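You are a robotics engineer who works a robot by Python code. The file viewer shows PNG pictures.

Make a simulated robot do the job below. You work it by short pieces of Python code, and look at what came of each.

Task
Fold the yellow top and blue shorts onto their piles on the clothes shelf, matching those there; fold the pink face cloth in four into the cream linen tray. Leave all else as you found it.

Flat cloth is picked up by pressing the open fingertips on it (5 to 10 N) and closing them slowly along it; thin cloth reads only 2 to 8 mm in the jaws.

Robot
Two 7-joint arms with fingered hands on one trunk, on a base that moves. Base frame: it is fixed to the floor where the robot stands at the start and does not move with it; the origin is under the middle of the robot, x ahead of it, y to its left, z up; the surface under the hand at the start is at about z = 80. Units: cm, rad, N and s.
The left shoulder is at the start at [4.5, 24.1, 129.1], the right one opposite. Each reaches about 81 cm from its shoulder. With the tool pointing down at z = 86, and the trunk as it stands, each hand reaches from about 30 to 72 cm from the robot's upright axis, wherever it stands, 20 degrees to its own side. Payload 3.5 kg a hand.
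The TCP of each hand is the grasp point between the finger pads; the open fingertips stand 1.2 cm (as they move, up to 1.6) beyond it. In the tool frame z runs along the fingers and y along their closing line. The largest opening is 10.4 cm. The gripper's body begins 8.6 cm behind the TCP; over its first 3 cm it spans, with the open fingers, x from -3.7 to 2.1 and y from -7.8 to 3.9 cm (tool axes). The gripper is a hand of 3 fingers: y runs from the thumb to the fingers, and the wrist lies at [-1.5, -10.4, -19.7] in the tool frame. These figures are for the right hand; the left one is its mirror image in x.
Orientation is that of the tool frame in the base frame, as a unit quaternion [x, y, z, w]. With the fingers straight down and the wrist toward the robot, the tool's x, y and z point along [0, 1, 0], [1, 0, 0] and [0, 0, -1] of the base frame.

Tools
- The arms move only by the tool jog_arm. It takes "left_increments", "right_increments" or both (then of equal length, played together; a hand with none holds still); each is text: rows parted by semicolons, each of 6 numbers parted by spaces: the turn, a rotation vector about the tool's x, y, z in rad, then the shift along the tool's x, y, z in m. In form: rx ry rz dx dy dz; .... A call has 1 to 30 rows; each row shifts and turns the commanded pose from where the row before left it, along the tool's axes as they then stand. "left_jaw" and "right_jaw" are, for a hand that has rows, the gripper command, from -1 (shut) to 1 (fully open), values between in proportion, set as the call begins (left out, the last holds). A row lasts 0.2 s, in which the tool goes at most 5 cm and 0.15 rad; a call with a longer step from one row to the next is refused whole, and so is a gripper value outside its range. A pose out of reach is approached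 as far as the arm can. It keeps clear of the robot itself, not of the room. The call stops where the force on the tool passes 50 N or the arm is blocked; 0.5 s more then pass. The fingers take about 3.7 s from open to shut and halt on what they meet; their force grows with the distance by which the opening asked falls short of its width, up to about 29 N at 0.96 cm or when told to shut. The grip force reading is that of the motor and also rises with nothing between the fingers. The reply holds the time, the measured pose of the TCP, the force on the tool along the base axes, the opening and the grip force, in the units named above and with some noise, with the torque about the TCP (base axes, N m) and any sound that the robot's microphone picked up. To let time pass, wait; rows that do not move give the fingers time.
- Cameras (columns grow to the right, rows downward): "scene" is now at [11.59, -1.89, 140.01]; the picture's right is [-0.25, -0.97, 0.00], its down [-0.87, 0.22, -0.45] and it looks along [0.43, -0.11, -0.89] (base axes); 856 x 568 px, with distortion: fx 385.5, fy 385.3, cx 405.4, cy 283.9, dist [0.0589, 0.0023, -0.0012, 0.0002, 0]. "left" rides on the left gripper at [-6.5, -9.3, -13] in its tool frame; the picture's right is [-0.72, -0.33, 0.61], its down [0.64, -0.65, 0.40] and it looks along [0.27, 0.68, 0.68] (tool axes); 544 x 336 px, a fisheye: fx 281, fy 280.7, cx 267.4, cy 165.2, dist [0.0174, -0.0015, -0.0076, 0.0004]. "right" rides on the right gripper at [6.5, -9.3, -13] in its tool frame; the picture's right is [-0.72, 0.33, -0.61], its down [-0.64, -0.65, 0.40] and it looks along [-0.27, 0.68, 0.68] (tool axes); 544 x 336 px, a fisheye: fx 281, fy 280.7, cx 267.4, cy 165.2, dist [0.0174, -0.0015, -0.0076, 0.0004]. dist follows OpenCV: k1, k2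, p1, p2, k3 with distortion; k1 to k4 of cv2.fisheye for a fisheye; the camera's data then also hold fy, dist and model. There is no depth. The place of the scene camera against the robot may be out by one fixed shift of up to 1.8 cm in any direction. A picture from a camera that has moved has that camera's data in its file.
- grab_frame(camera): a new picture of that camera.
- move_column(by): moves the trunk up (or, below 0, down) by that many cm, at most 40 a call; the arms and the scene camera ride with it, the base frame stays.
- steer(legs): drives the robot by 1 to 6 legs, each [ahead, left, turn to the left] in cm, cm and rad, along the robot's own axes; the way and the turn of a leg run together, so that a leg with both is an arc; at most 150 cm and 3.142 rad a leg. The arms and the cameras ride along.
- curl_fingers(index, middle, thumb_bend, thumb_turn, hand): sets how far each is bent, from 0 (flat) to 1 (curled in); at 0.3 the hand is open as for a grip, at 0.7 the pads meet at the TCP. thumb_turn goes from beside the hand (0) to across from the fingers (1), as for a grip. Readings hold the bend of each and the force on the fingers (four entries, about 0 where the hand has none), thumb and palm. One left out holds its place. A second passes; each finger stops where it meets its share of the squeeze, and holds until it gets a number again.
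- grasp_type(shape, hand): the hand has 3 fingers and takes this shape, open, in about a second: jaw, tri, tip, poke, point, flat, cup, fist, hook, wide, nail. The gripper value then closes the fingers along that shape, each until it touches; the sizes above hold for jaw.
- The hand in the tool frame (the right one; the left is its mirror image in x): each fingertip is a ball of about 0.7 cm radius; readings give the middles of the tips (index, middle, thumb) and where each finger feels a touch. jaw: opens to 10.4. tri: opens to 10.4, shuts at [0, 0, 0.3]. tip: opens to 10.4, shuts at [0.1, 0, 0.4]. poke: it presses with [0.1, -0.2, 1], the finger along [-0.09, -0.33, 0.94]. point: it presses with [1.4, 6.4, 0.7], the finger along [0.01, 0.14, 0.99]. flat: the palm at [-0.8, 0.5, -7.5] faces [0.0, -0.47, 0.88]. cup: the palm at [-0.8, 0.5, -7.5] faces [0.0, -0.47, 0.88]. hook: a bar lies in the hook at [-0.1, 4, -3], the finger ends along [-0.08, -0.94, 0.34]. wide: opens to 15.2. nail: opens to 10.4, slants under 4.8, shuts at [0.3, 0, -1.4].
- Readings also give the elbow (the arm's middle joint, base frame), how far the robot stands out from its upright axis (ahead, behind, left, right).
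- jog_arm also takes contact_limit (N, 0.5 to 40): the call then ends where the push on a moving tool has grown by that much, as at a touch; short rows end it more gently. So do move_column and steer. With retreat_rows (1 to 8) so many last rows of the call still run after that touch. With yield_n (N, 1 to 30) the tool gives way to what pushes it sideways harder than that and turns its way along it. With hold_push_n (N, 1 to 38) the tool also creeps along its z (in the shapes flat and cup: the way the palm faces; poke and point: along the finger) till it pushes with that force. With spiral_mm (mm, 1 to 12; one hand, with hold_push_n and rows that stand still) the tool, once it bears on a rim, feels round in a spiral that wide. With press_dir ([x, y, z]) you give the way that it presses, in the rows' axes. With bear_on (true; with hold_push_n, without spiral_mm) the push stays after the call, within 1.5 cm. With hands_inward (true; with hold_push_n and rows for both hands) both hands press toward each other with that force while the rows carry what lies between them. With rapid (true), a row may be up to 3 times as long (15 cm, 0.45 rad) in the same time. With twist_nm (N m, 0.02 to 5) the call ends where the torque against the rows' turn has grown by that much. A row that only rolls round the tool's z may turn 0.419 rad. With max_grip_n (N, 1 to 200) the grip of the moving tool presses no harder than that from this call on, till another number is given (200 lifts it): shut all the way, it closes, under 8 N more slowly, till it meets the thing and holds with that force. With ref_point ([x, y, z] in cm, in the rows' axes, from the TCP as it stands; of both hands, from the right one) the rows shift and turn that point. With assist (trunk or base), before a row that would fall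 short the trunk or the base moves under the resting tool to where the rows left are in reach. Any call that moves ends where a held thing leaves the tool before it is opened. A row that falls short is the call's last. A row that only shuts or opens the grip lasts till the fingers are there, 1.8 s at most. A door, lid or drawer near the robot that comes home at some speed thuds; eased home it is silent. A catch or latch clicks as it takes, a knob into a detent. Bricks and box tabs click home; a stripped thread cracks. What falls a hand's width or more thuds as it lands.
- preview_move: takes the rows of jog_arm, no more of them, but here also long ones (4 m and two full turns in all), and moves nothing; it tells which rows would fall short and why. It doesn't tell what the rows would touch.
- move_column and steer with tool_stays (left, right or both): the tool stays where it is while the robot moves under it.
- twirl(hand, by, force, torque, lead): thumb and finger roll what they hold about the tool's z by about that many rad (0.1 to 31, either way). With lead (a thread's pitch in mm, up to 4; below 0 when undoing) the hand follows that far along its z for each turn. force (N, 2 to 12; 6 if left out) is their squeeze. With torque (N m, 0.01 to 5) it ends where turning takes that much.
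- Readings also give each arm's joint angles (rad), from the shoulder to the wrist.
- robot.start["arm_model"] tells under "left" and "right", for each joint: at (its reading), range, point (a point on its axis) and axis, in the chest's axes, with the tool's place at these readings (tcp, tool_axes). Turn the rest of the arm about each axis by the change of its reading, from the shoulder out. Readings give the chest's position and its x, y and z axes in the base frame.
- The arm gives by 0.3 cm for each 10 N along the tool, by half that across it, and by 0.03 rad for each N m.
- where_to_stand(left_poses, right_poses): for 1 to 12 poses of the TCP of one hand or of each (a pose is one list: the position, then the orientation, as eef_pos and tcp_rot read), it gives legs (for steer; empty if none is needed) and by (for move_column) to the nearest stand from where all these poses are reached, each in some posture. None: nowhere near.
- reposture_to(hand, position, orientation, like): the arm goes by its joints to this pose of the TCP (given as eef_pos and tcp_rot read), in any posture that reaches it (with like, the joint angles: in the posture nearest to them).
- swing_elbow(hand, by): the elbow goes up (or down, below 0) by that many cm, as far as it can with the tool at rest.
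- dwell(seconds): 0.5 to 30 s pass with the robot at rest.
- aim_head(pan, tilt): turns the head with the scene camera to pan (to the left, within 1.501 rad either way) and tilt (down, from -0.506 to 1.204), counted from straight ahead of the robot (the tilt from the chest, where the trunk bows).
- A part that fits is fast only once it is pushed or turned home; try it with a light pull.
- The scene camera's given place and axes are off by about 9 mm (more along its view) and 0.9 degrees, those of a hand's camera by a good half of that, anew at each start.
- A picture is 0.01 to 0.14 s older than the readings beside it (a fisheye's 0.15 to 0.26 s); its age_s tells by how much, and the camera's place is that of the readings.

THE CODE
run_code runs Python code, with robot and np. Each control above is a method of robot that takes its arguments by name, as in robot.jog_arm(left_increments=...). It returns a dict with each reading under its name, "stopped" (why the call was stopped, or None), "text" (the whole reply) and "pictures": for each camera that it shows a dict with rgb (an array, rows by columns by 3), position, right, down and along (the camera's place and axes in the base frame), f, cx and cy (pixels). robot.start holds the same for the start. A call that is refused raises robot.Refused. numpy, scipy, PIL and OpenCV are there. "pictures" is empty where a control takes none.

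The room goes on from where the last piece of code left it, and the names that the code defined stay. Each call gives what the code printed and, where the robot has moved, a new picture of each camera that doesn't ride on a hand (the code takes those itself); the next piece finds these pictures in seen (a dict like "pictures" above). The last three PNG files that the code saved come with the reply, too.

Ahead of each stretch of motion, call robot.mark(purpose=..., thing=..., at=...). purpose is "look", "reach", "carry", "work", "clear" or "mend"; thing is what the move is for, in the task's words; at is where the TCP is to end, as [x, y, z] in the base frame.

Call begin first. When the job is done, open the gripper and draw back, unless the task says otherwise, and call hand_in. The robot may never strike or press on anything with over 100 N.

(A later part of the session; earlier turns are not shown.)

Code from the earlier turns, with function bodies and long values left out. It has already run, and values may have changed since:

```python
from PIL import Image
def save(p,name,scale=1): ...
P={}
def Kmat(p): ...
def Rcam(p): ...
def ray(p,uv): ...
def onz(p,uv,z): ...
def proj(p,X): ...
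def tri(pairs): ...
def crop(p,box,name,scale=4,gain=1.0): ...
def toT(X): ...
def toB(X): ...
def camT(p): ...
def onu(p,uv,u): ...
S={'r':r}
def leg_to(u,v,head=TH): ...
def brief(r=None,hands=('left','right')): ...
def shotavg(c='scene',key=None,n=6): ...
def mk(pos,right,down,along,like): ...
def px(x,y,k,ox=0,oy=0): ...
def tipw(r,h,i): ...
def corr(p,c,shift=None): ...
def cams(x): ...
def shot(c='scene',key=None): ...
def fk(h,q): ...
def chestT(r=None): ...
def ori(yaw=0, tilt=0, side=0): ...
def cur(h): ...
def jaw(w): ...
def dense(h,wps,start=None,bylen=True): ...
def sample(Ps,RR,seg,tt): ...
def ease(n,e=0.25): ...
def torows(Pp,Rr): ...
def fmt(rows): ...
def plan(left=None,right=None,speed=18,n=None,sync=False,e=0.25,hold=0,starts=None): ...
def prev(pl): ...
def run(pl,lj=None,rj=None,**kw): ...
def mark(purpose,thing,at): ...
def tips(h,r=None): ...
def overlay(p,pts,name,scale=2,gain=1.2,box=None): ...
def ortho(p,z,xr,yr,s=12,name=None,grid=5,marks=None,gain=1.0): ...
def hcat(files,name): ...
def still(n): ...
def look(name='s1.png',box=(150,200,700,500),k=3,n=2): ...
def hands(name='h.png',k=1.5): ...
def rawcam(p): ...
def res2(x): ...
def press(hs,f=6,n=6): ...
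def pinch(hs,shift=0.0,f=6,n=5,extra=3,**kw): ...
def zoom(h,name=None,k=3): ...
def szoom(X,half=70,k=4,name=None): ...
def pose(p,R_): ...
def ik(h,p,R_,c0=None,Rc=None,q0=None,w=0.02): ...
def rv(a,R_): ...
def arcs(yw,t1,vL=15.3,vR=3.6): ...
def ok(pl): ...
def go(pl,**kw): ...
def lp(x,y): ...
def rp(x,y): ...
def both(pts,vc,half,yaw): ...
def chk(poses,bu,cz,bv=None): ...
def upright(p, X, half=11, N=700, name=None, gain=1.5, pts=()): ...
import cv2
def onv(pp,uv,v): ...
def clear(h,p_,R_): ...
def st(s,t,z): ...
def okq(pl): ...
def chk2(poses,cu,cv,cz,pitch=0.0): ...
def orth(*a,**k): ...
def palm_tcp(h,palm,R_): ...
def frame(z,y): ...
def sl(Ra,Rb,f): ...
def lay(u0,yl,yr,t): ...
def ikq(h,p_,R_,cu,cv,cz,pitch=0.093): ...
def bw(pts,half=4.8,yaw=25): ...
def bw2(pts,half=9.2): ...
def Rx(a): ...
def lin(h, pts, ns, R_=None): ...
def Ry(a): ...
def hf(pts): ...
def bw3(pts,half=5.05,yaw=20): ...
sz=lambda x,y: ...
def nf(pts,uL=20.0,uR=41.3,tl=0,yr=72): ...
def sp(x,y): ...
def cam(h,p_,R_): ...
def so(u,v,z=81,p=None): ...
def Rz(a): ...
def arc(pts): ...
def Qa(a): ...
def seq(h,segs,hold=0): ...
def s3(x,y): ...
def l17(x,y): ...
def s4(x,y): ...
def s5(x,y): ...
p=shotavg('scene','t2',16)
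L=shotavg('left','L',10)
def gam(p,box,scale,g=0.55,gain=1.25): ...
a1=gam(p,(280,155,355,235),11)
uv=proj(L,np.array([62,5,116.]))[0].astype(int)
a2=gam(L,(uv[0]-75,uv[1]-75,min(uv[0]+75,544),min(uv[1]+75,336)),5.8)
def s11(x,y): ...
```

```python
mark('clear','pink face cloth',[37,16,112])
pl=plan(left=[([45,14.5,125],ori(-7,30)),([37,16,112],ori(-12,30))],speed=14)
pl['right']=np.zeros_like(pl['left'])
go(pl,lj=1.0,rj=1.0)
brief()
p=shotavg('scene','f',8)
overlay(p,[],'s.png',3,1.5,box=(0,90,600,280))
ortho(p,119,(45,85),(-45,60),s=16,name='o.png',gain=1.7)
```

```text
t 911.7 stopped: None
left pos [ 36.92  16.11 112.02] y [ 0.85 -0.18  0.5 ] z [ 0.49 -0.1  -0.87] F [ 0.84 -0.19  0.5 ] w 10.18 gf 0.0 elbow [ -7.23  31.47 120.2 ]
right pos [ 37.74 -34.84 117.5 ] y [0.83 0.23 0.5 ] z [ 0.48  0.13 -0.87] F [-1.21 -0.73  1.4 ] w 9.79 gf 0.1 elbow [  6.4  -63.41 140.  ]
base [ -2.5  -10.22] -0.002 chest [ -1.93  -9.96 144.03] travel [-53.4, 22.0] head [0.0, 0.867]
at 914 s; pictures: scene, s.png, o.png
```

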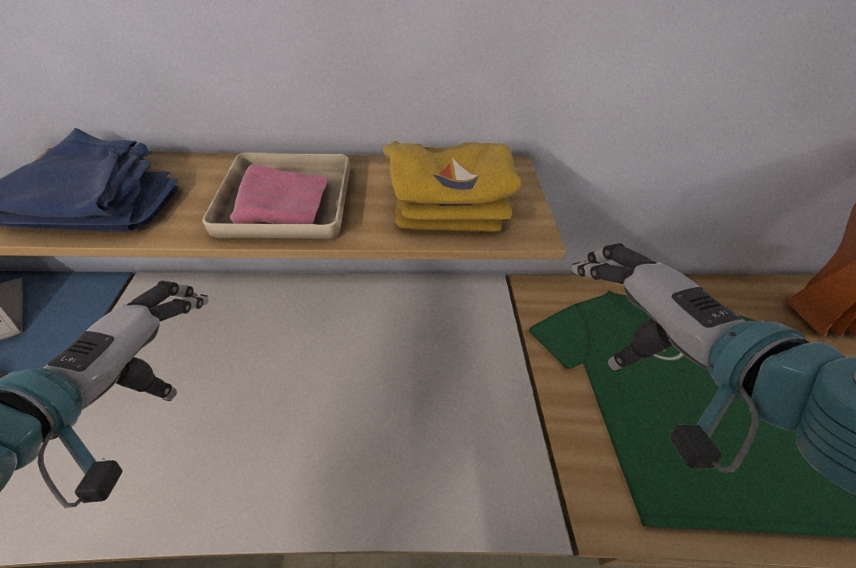

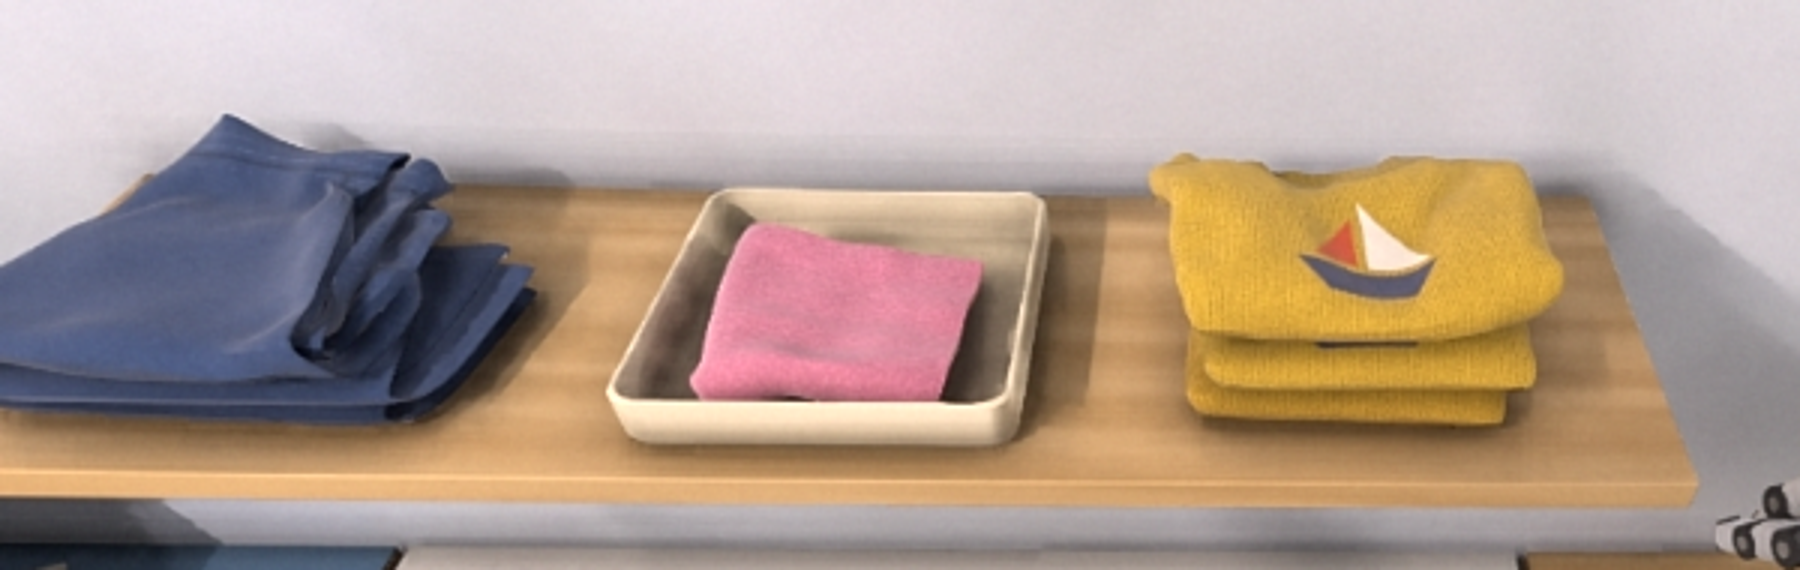

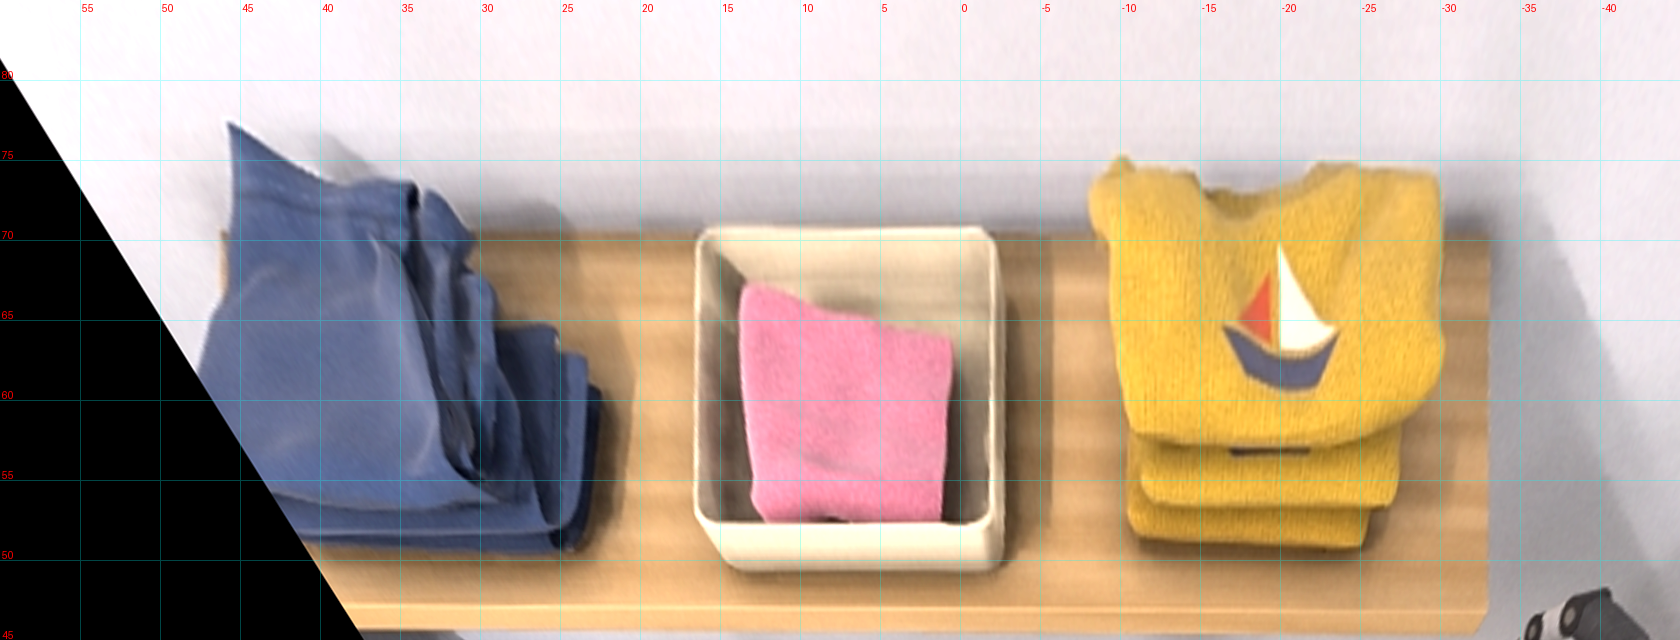

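```python
mark('look','blue shorts',cur('left')[0])
S['r']=robot.aim_head(pan=0.55,tilt=0.70)
p=shotavg('scene','f2',10)
im,_=upright(p,np.array([63,38,118]),half=17,N=900,gain=2.0)
print([k for k in P.keys()])
st=robot.start['pictures']['scene']
Image.fromarray(st['rgb']).save('st.png')
im.save('u.png')
```

```text
['a', 's', 'b', 'aT', 'sT', 'L0', 'R0', 'c', 'L1', 'R1', 'cur', 'L', 'R', 'hi', 'pile', 'shA', 'shB', 's0', 's1', 't0', 'Lt0', 't1', 't2', 'f', 'f2']
at 920 s; pictures: scene, st.png, u.png
```

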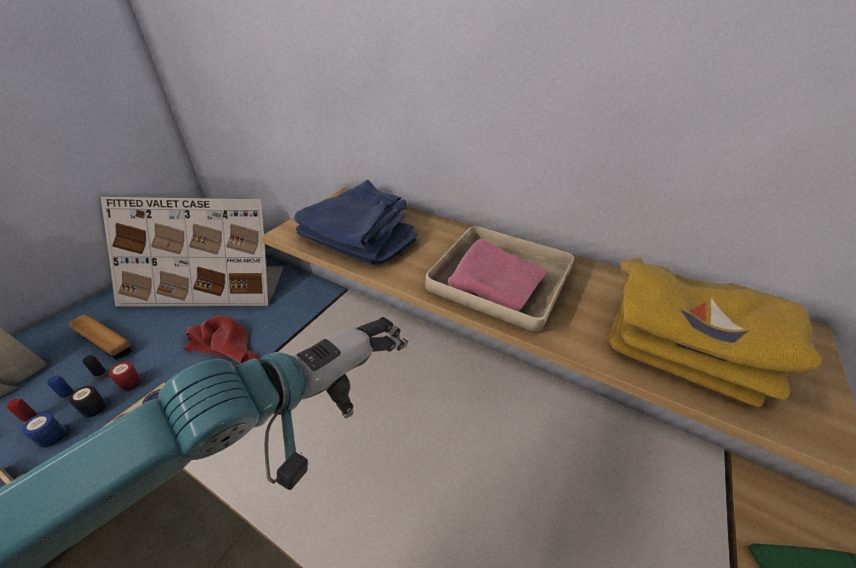

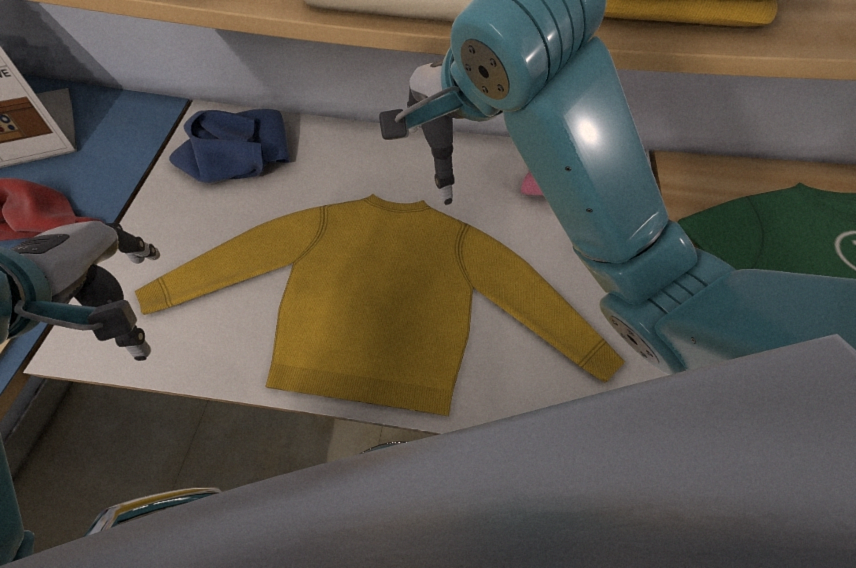

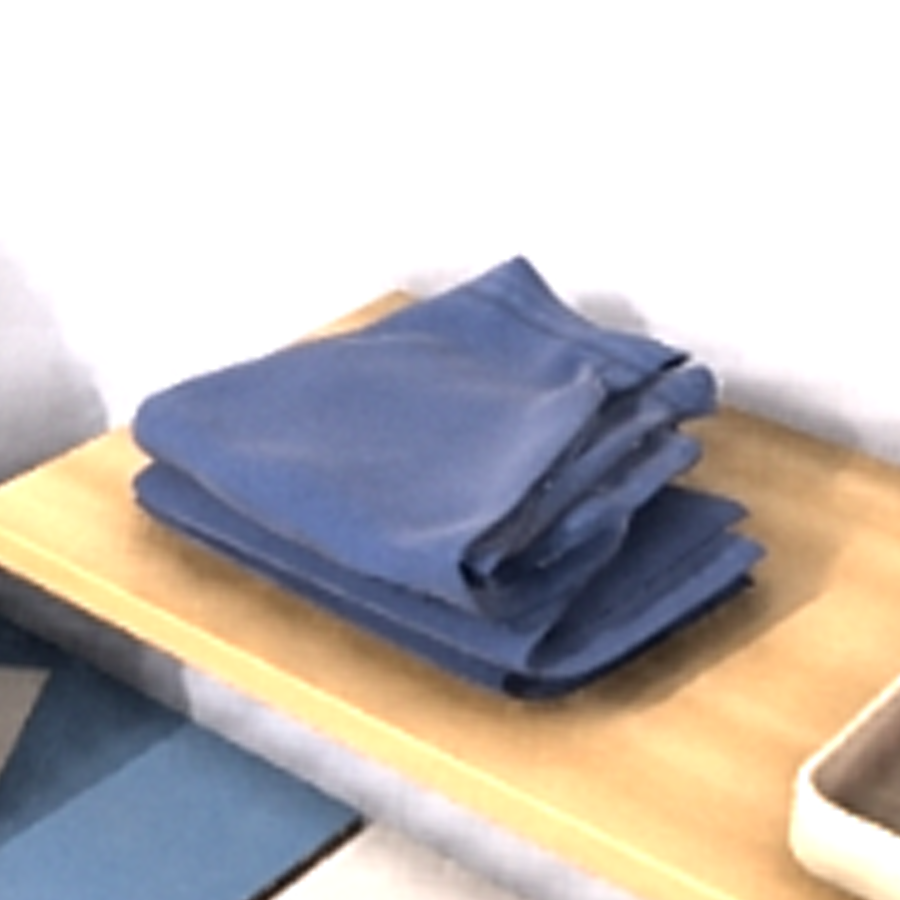

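```python
ims=[]
for k in ['hi','pile','shA','shB']:
    q=P[k]; print(k,np.round(q['position'],1),q['rgb'].shape)
    try:
        im,_=upright(q,np.array([63,38,117]),half=17,N=480,gain=1.9); ims.append(im)
    except Exception as e: print(e)
hcat(ims,'u.png')
Image.fromarray(np.clip(P['hi']['rgb']*1.4,0,255).astype(np.uint8)).save('hi.png')
```

```text
hi [  1.3   8.5 160.8] (568, 856, 3)
pile [ 10.4 -21.1 153.9] (568, 856, 3)
shA [  4.6  22.5 153.8] (568, 856, 3)
shB [  8.1  22.5 135.7] (568, 856, 3)
at 920 s; pictures: u.png, hi.png
```

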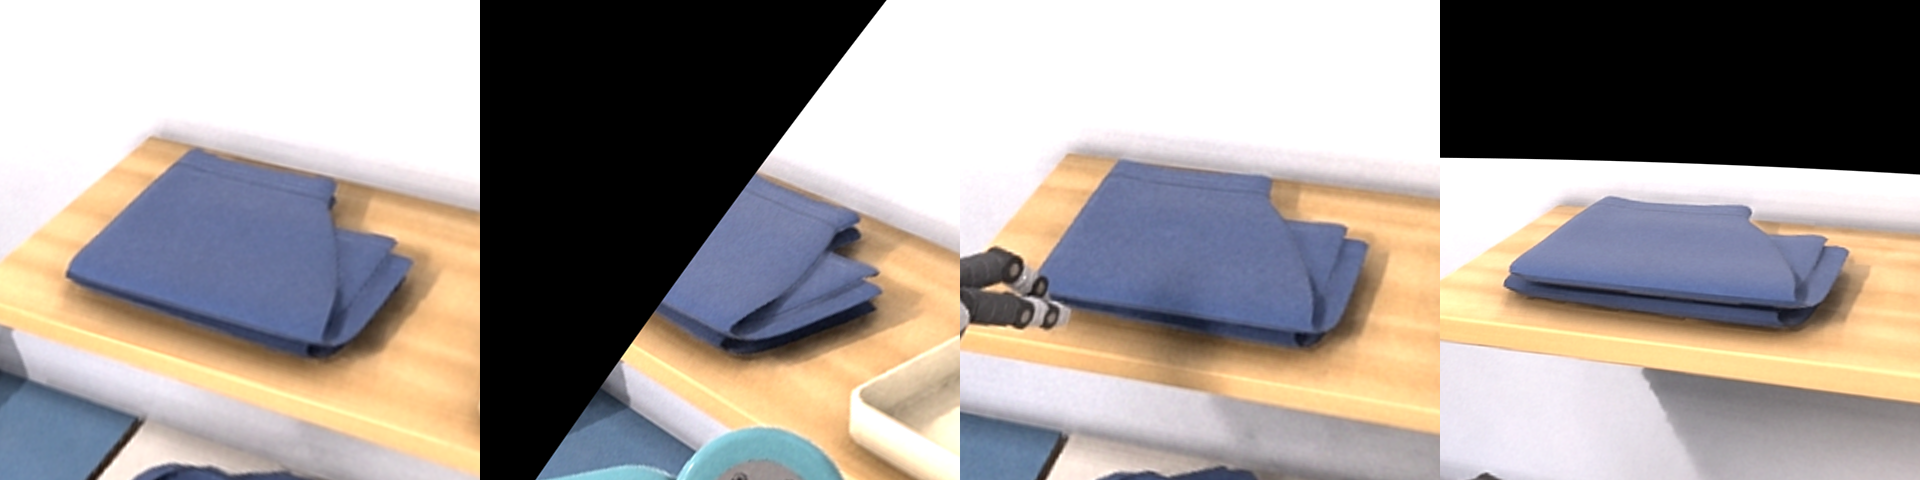

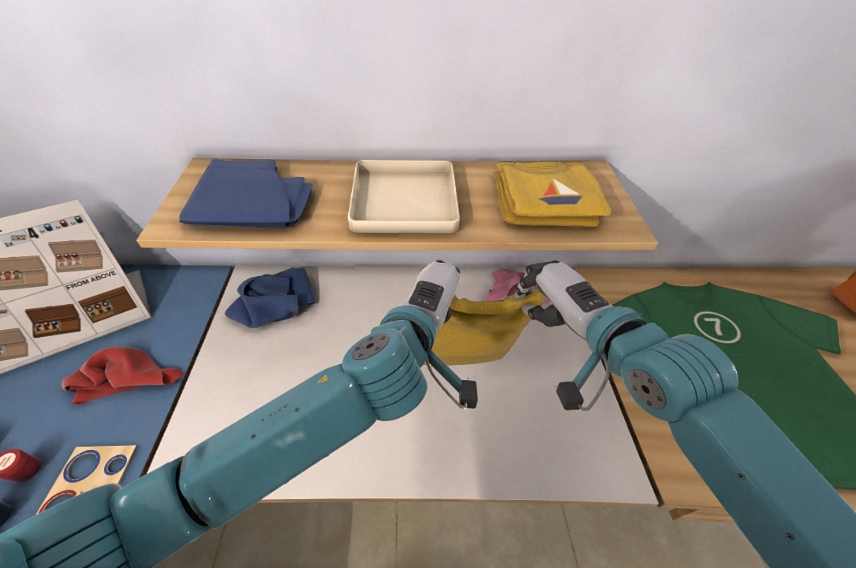

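Request:
hand_in()

```text
Handed in.
```

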